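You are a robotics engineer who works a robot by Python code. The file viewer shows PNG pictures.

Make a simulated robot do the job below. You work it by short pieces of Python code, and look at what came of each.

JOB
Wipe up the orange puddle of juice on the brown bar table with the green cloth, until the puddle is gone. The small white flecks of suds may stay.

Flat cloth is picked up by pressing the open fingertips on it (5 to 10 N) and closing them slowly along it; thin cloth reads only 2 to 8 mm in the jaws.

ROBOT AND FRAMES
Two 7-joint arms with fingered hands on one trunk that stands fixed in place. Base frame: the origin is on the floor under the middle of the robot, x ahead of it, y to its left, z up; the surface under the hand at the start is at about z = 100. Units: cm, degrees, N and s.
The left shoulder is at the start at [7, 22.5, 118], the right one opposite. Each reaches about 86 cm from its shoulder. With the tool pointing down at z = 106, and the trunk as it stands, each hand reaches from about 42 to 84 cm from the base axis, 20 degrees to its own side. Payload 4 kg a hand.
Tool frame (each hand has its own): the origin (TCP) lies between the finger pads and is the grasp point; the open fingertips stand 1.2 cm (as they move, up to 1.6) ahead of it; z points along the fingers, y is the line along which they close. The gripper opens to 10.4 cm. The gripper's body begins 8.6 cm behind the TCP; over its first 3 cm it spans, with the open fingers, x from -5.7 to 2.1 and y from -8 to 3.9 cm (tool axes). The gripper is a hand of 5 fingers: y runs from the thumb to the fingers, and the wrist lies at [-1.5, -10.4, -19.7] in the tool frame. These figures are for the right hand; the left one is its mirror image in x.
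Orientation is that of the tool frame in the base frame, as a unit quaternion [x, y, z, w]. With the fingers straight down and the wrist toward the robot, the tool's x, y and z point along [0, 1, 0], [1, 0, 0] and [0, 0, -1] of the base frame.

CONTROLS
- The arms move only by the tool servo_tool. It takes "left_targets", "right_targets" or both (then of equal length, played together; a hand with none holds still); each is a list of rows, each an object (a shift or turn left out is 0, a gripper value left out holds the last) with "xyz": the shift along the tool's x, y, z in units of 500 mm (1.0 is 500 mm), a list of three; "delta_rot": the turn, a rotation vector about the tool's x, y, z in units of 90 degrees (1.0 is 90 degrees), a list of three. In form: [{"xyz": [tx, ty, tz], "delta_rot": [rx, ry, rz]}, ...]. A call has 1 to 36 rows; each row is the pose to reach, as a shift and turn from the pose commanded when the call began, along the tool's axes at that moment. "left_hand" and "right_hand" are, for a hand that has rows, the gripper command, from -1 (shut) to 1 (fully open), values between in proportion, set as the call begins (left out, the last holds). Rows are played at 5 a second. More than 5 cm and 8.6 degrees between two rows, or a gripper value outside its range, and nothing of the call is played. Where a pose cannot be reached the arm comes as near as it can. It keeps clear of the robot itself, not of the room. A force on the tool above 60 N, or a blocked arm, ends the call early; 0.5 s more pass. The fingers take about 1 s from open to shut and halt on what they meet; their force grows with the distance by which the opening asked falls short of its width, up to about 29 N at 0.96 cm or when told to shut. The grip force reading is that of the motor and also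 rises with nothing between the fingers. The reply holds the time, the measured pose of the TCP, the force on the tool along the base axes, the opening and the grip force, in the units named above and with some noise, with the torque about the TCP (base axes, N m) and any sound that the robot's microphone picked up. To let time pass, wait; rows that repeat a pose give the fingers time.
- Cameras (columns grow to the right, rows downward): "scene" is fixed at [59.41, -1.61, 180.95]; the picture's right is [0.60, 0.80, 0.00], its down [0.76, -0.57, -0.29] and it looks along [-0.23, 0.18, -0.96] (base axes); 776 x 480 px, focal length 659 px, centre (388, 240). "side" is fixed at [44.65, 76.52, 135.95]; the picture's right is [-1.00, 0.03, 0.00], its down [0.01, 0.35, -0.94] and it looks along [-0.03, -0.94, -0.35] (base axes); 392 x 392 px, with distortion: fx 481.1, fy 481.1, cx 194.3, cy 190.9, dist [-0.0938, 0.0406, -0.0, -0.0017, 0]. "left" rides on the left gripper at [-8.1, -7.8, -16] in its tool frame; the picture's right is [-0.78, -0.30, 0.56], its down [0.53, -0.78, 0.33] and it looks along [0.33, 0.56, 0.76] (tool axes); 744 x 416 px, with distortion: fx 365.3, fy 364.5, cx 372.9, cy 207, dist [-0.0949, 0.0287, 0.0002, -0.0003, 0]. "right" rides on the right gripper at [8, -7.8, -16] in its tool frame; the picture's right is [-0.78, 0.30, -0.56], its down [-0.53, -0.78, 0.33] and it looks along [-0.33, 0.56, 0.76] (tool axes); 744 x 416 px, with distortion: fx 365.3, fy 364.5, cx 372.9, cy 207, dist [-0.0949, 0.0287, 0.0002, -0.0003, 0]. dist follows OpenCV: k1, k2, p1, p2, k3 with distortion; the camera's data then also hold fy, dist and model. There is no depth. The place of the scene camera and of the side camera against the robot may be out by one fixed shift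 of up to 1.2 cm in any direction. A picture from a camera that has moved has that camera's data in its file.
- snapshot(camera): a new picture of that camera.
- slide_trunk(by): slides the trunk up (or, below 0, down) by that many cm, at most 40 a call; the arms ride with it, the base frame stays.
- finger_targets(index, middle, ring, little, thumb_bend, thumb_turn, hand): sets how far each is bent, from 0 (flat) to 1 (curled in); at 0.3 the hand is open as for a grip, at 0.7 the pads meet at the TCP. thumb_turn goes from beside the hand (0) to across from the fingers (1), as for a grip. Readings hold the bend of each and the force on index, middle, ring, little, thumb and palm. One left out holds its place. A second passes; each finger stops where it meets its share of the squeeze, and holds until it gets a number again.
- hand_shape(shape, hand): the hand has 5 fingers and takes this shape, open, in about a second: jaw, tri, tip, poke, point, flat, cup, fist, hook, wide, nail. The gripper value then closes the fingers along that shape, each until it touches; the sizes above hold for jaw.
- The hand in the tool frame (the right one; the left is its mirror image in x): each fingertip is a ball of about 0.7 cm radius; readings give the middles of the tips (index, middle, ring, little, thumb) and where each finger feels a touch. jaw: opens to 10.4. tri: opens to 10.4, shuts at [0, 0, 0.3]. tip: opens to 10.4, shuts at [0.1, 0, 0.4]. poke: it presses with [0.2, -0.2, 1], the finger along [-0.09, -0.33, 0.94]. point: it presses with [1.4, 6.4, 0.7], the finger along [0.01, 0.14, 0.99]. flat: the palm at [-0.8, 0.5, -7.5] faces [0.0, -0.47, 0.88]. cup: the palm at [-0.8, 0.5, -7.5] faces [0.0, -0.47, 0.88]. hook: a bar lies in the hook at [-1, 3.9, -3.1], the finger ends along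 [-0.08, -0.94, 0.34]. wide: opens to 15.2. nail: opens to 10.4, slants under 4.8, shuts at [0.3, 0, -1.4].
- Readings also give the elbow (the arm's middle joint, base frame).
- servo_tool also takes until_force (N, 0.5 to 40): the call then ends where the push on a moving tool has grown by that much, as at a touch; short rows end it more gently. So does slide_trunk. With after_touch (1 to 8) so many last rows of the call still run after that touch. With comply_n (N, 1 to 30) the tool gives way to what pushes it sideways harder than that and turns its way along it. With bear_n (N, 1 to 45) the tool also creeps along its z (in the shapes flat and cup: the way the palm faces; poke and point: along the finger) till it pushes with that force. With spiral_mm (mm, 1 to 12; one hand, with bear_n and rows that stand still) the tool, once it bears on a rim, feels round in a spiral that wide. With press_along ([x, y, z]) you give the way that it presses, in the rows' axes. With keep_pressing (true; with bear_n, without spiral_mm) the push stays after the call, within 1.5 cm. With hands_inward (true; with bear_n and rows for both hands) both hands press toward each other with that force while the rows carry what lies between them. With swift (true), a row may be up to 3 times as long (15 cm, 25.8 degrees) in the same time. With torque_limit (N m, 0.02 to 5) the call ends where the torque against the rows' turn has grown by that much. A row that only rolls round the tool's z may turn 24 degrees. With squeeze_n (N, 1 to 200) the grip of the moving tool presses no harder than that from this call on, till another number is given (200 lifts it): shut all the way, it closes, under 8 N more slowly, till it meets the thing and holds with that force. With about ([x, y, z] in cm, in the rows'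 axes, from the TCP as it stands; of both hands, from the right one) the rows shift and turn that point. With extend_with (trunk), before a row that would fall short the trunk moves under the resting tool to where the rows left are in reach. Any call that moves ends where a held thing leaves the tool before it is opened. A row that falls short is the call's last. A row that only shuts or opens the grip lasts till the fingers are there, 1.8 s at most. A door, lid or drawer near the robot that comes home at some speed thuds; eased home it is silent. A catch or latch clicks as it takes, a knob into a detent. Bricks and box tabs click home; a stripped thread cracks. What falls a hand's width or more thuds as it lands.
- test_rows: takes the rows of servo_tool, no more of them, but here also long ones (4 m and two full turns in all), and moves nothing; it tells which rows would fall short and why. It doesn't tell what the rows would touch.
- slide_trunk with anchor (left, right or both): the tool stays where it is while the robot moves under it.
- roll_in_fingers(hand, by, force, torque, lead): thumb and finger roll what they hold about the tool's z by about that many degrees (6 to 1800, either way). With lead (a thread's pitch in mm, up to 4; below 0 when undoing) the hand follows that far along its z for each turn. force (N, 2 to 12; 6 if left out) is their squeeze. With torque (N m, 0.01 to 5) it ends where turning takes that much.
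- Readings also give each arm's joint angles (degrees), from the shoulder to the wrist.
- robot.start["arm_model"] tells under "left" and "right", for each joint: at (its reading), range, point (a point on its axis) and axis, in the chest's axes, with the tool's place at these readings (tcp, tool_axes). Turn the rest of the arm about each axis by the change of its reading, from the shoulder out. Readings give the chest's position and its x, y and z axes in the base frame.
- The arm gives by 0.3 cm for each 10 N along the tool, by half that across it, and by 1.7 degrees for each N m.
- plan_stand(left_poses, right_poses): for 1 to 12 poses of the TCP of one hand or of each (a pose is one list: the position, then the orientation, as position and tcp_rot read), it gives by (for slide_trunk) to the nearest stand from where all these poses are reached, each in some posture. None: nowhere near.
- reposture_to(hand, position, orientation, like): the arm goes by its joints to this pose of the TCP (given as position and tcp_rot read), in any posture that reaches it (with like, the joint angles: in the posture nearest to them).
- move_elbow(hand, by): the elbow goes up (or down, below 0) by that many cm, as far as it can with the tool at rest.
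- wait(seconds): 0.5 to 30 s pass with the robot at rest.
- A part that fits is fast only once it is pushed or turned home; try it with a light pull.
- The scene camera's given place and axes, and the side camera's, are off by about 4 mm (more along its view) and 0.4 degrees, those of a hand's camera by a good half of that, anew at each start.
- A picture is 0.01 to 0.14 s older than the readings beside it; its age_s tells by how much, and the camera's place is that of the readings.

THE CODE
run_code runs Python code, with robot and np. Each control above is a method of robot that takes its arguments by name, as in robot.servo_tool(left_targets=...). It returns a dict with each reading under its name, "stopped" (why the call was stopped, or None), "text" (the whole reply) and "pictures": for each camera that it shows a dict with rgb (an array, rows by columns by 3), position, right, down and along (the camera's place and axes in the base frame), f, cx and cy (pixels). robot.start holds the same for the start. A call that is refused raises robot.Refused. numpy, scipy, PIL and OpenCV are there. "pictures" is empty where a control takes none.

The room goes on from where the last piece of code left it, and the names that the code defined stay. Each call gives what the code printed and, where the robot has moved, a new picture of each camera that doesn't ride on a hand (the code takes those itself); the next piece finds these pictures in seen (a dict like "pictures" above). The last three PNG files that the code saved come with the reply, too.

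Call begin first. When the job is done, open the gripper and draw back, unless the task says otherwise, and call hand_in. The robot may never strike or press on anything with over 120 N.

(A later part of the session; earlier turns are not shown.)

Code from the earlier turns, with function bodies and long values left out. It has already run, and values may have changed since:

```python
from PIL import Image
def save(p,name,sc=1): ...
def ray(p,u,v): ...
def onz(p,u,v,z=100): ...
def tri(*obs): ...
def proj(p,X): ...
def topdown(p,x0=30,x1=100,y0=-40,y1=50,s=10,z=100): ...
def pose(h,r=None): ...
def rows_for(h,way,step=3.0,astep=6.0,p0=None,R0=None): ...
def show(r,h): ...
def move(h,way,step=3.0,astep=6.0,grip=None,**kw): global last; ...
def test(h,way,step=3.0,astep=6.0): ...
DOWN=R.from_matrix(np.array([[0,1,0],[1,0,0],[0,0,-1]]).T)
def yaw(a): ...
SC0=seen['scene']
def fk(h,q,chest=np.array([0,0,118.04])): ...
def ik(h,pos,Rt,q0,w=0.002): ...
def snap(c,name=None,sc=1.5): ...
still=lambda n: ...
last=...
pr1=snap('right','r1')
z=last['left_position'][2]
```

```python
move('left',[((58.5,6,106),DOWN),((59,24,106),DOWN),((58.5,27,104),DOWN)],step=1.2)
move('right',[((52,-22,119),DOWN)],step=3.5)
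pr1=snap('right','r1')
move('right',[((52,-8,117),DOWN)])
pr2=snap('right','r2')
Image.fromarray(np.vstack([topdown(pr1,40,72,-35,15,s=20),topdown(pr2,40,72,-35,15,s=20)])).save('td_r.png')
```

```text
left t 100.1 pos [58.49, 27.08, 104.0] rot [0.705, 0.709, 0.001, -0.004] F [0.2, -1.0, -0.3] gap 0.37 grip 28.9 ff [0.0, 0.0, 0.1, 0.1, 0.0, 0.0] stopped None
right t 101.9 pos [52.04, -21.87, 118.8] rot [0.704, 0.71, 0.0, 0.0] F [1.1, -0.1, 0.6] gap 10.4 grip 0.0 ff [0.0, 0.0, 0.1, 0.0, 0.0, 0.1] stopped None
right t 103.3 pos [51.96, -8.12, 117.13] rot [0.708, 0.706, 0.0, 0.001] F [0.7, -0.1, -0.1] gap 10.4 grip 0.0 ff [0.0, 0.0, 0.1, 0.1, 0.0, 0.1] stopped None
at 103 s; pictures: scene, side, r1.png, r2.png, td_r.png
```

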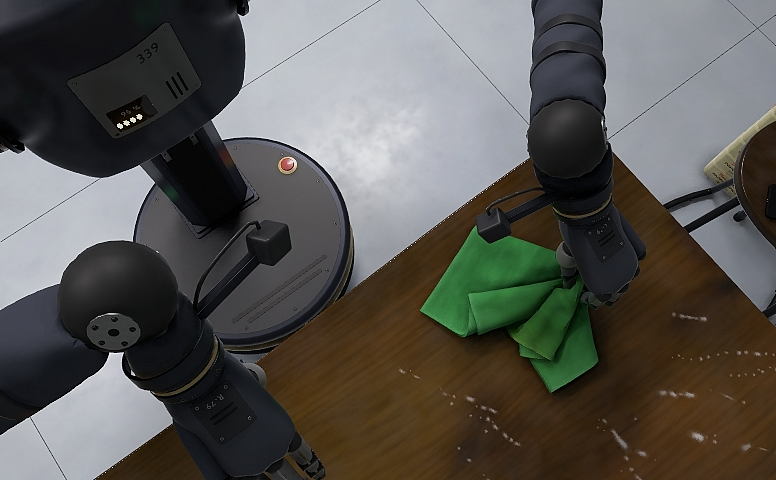

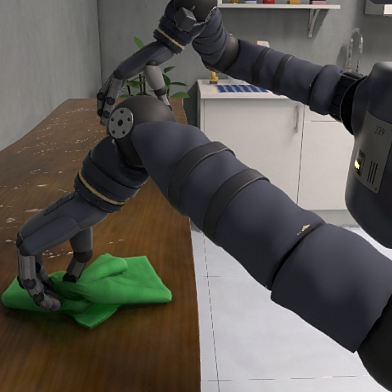

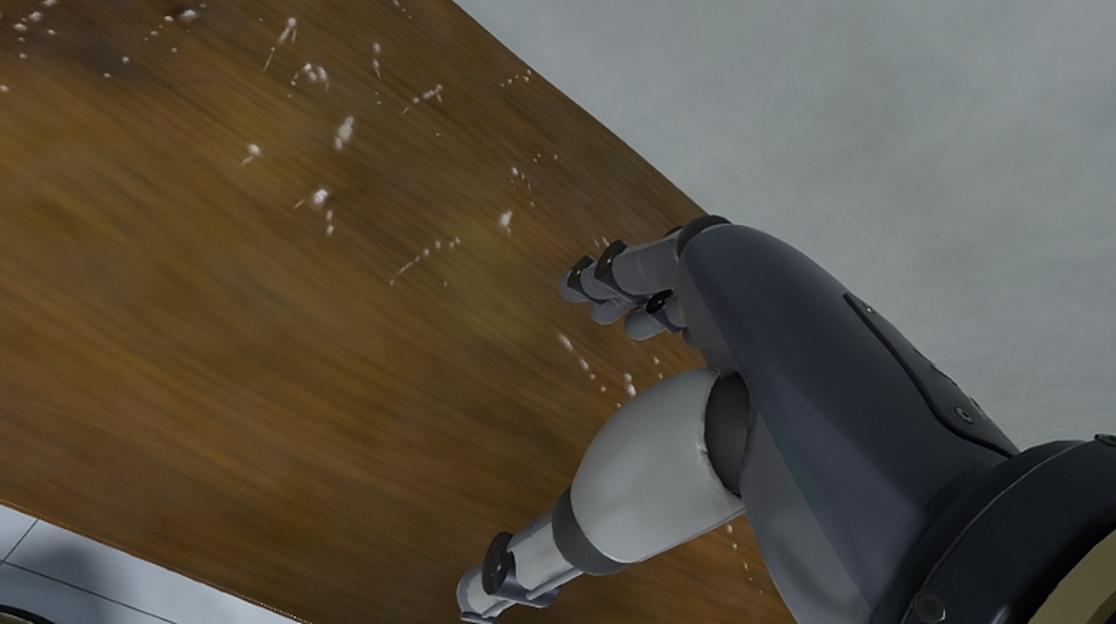

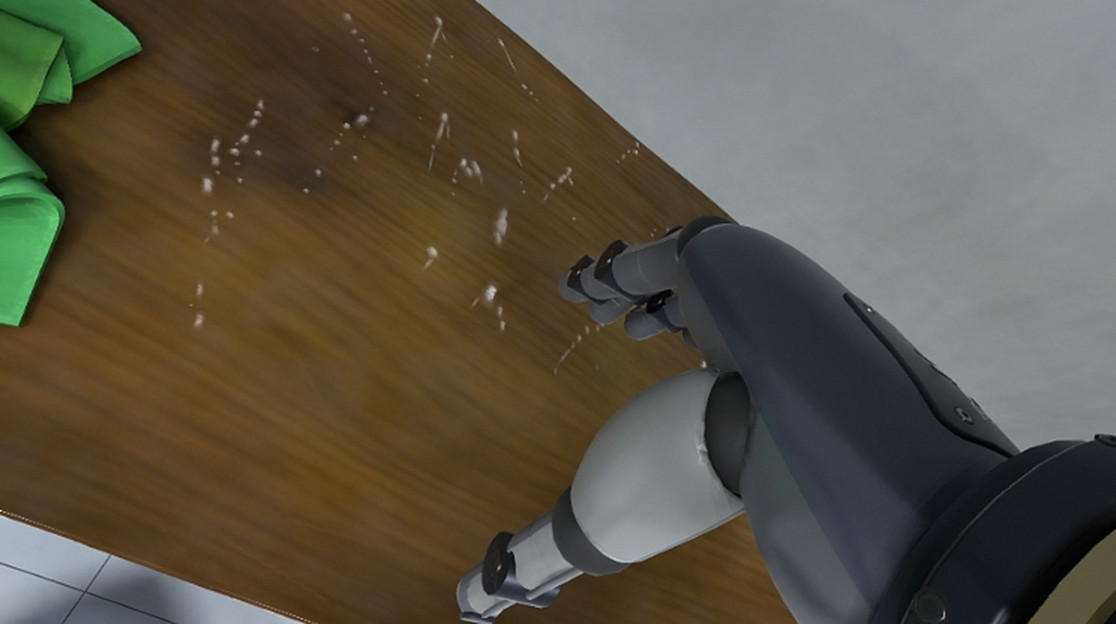

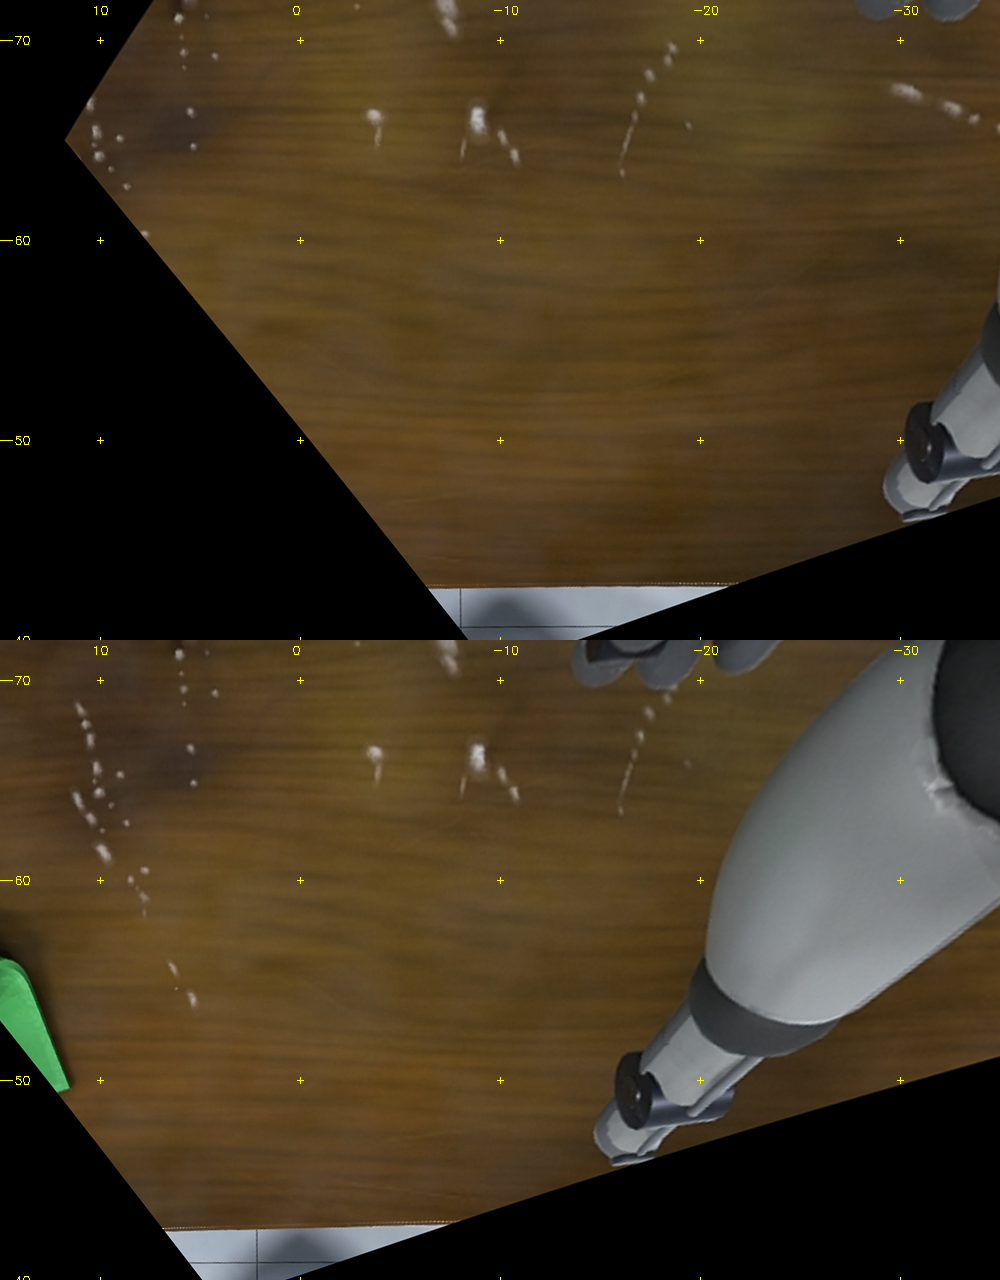

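```python
move('right',[((54,-30,123),DOWN)],step=3.5)
move('left',[((58.5,33,104),DOWN)],step=1.0)
move('left',[((58.5,33,101),DOWN)],step=0.4,until_force=2)
p,_=pose('left')
move('left',[((p[0],p[1],p[2]+0.8),DOWN)],step=0.4)
last=robot.servo_tool(left_targets=still(6),left_hand=0.3);show(last,'left')
move('left',[((p[0],p[1],110),DOWN)],step=1.0)
snap('left');
```

```text
right t 105.2 pos [54.06, -30.37, 122.99] rot [0.708, 0.706, 0.001, -0.001] F [1.5, 0.3, -0.1] gap 10.4 grip 0.1 ff [0.0, 0.1, 0.0, 0.1, 0.1, 0.1] stopped None
left t 106.8 pos [58.5, 33.06, 103.93] rot [0.709, 0.705, 0.001, 0.001] F [0.8, 0.1, -0.5] gap 0.38 grip 29.4 ff [0.0, 0.0, 0.1, 0.1, 0.0, 0.1] stopped None
left t 109.0 pos [58.71, 32.89, 101.81] rot [0.706, 0.708, 0.001, 0.001] F [-0.2, 0.2, 1.8] gap 0.39 grip 28.9 ff [0.0, 0.0, 0.1, 0.0, 0.1, 0.1] stopped stopped in row 8 (left hand): the force on the tool changed by as much as was asked; the commanded pose now lies on the row's line, as far along as the tool got
left t 109.8 pos [58.62, 32.88, 102.41] rot [0.707, 0.707, -0.004, -0.002] F [-0.1, -1.2, -0.4] gap 0.39 grip 28.3 ff [0.0, 0.1, 0.0, 0.0, 0.0, 0.0] stopped None
left t 111.8 pos [58.62, 32.9, 102.42] rot [0.706, 0.708, -0.003, -0.001] F [-0.8, 0.2, -0.6] gap 6.57 grip 0.1 ff [0.0, 0.1, 0.0, 0.0, 0.0, 0.1] stopped None
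left t 113.8 pos [58.79, 33.05, 109.93] rot [0.708, 0.706, 0.0, -0.002] F [-0.5, 0.3, -0.3] gap 6.58 grip 0.0 ff [0.1, 0.0, 0.0, 0.1, 0.0, 0.0] stopped None
at 114 s; pictures: scene, side, left.png
```

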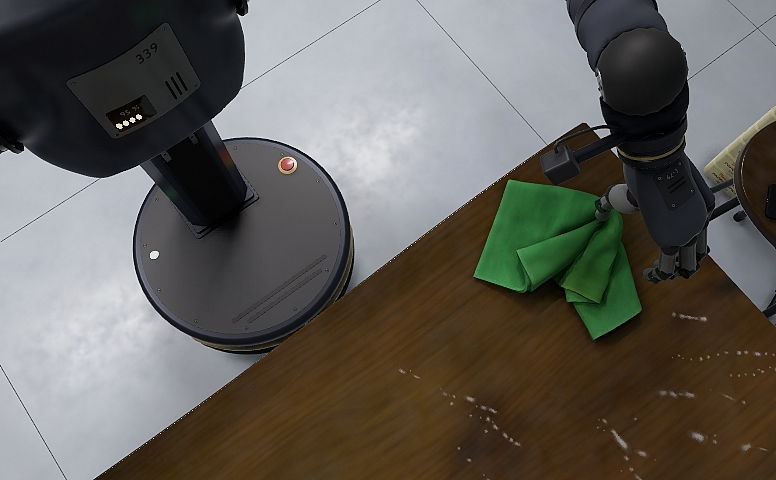

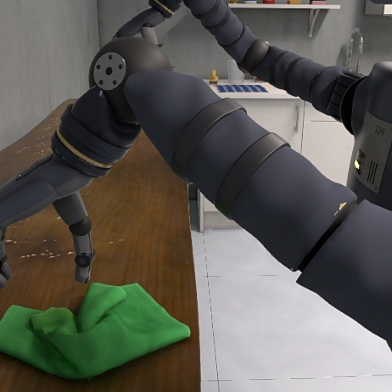

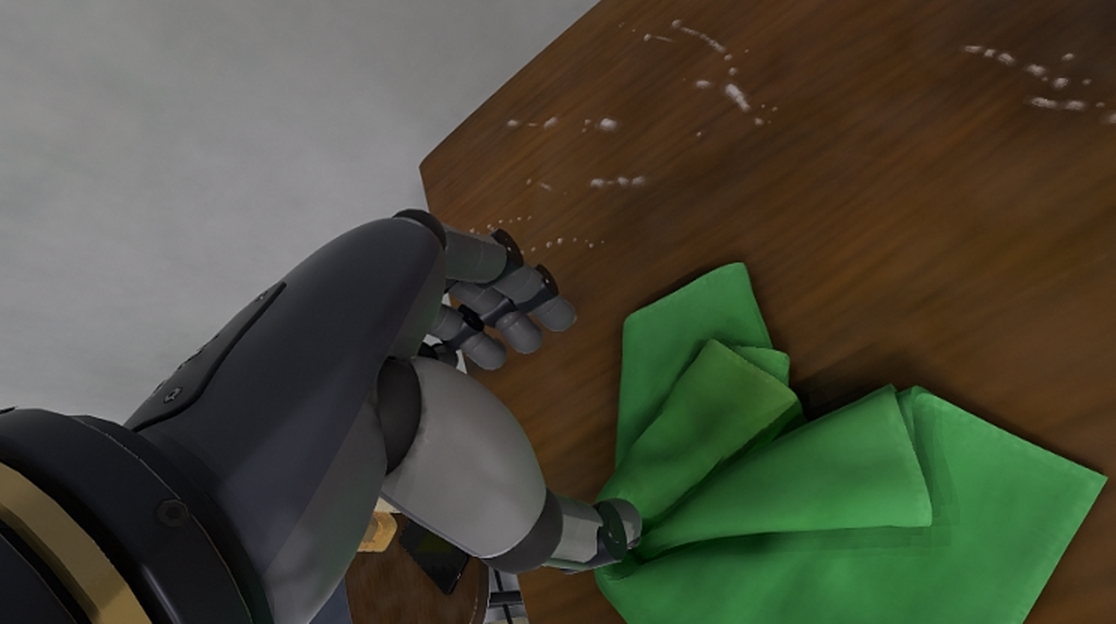

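```python
move('left',[((56,32,118),DOWN),((47,31,124),DOWN)],step=2.5,grip=1)
last=robot.wait(seconds=2)
pl=snap('left')
ps=robot.snapshot(camera='scene')['pictures']['scene']
Image.fromarray(np.vstack([topdown(SC0,38,75,-20,50,s=14),topdown(ps,38,75,-20,50,s=14)])).save('cmp.png')
```

```text
left t 116.5 pos [46.94, 30.92, 124.06] rot [0.707, 0.707, 0.002, 0.004] F [-0.3, -0.2, 0.9] gap 10.14 grip 0.0 ff [0.1, 0.1, 0.0, 0.0, 0.1, 0.0] stopped None
at 118 s; pictures: scene, side, left.png, cmp.png
```

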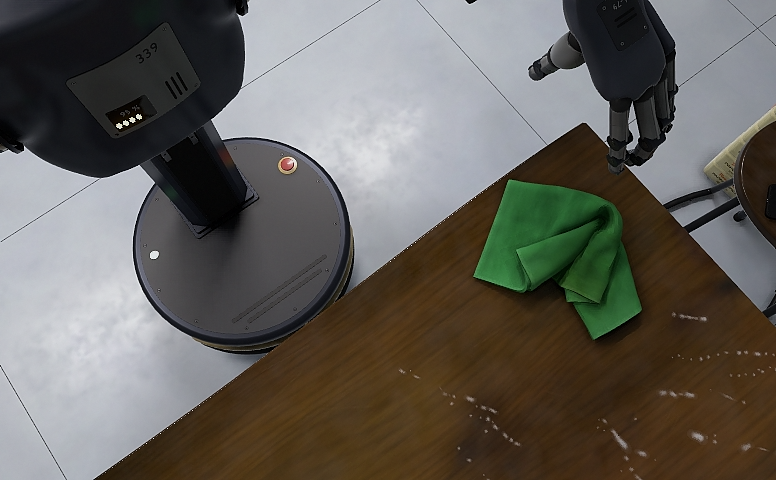

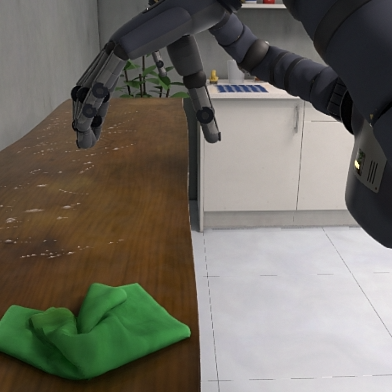

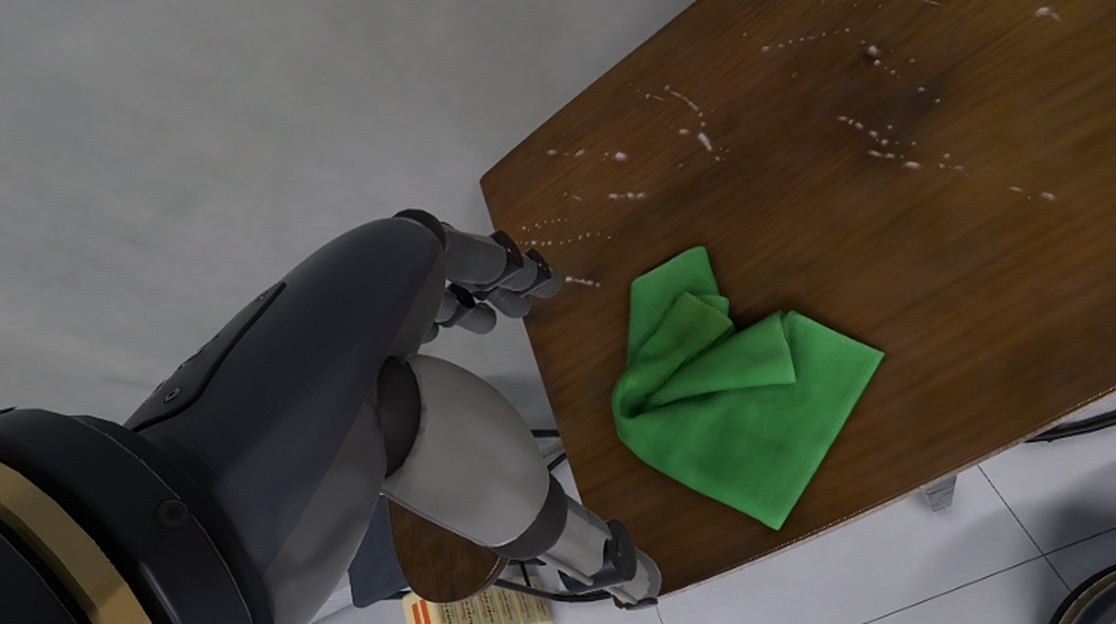

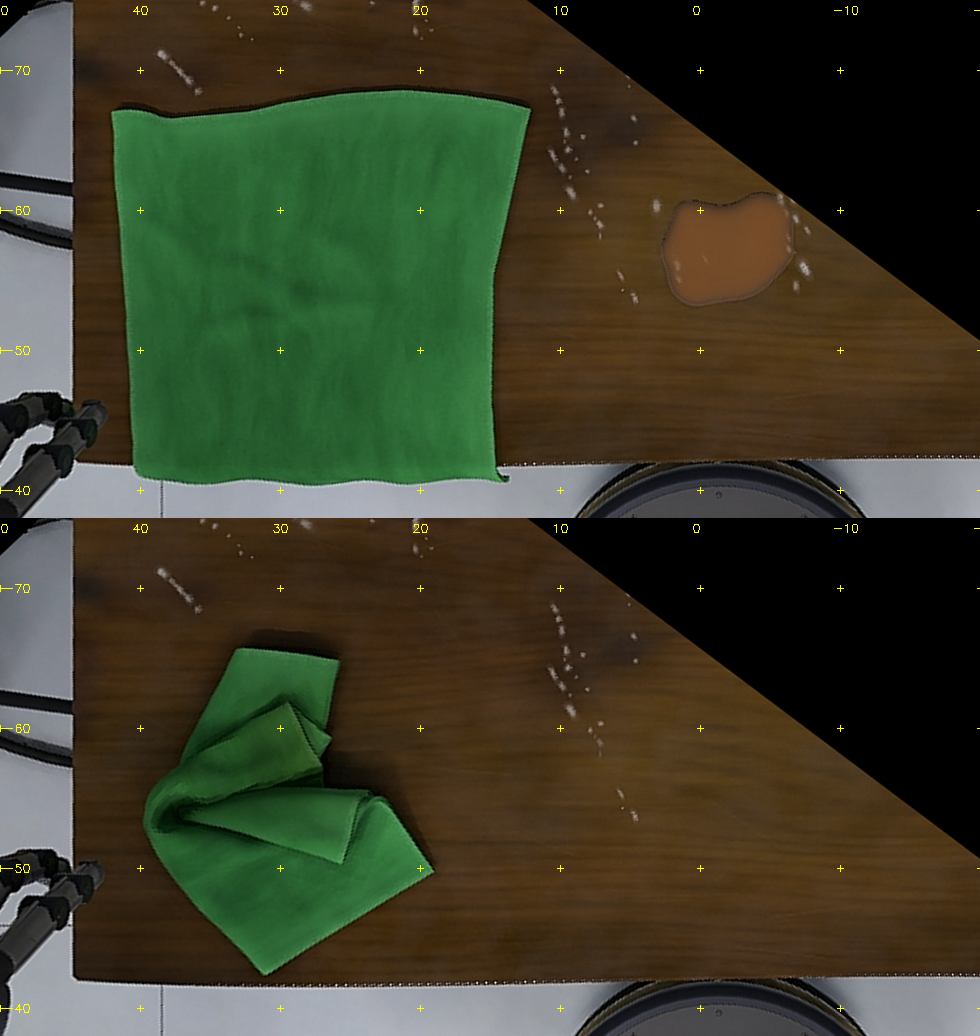

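Request:
hand_in()

```text
Handed in.
```

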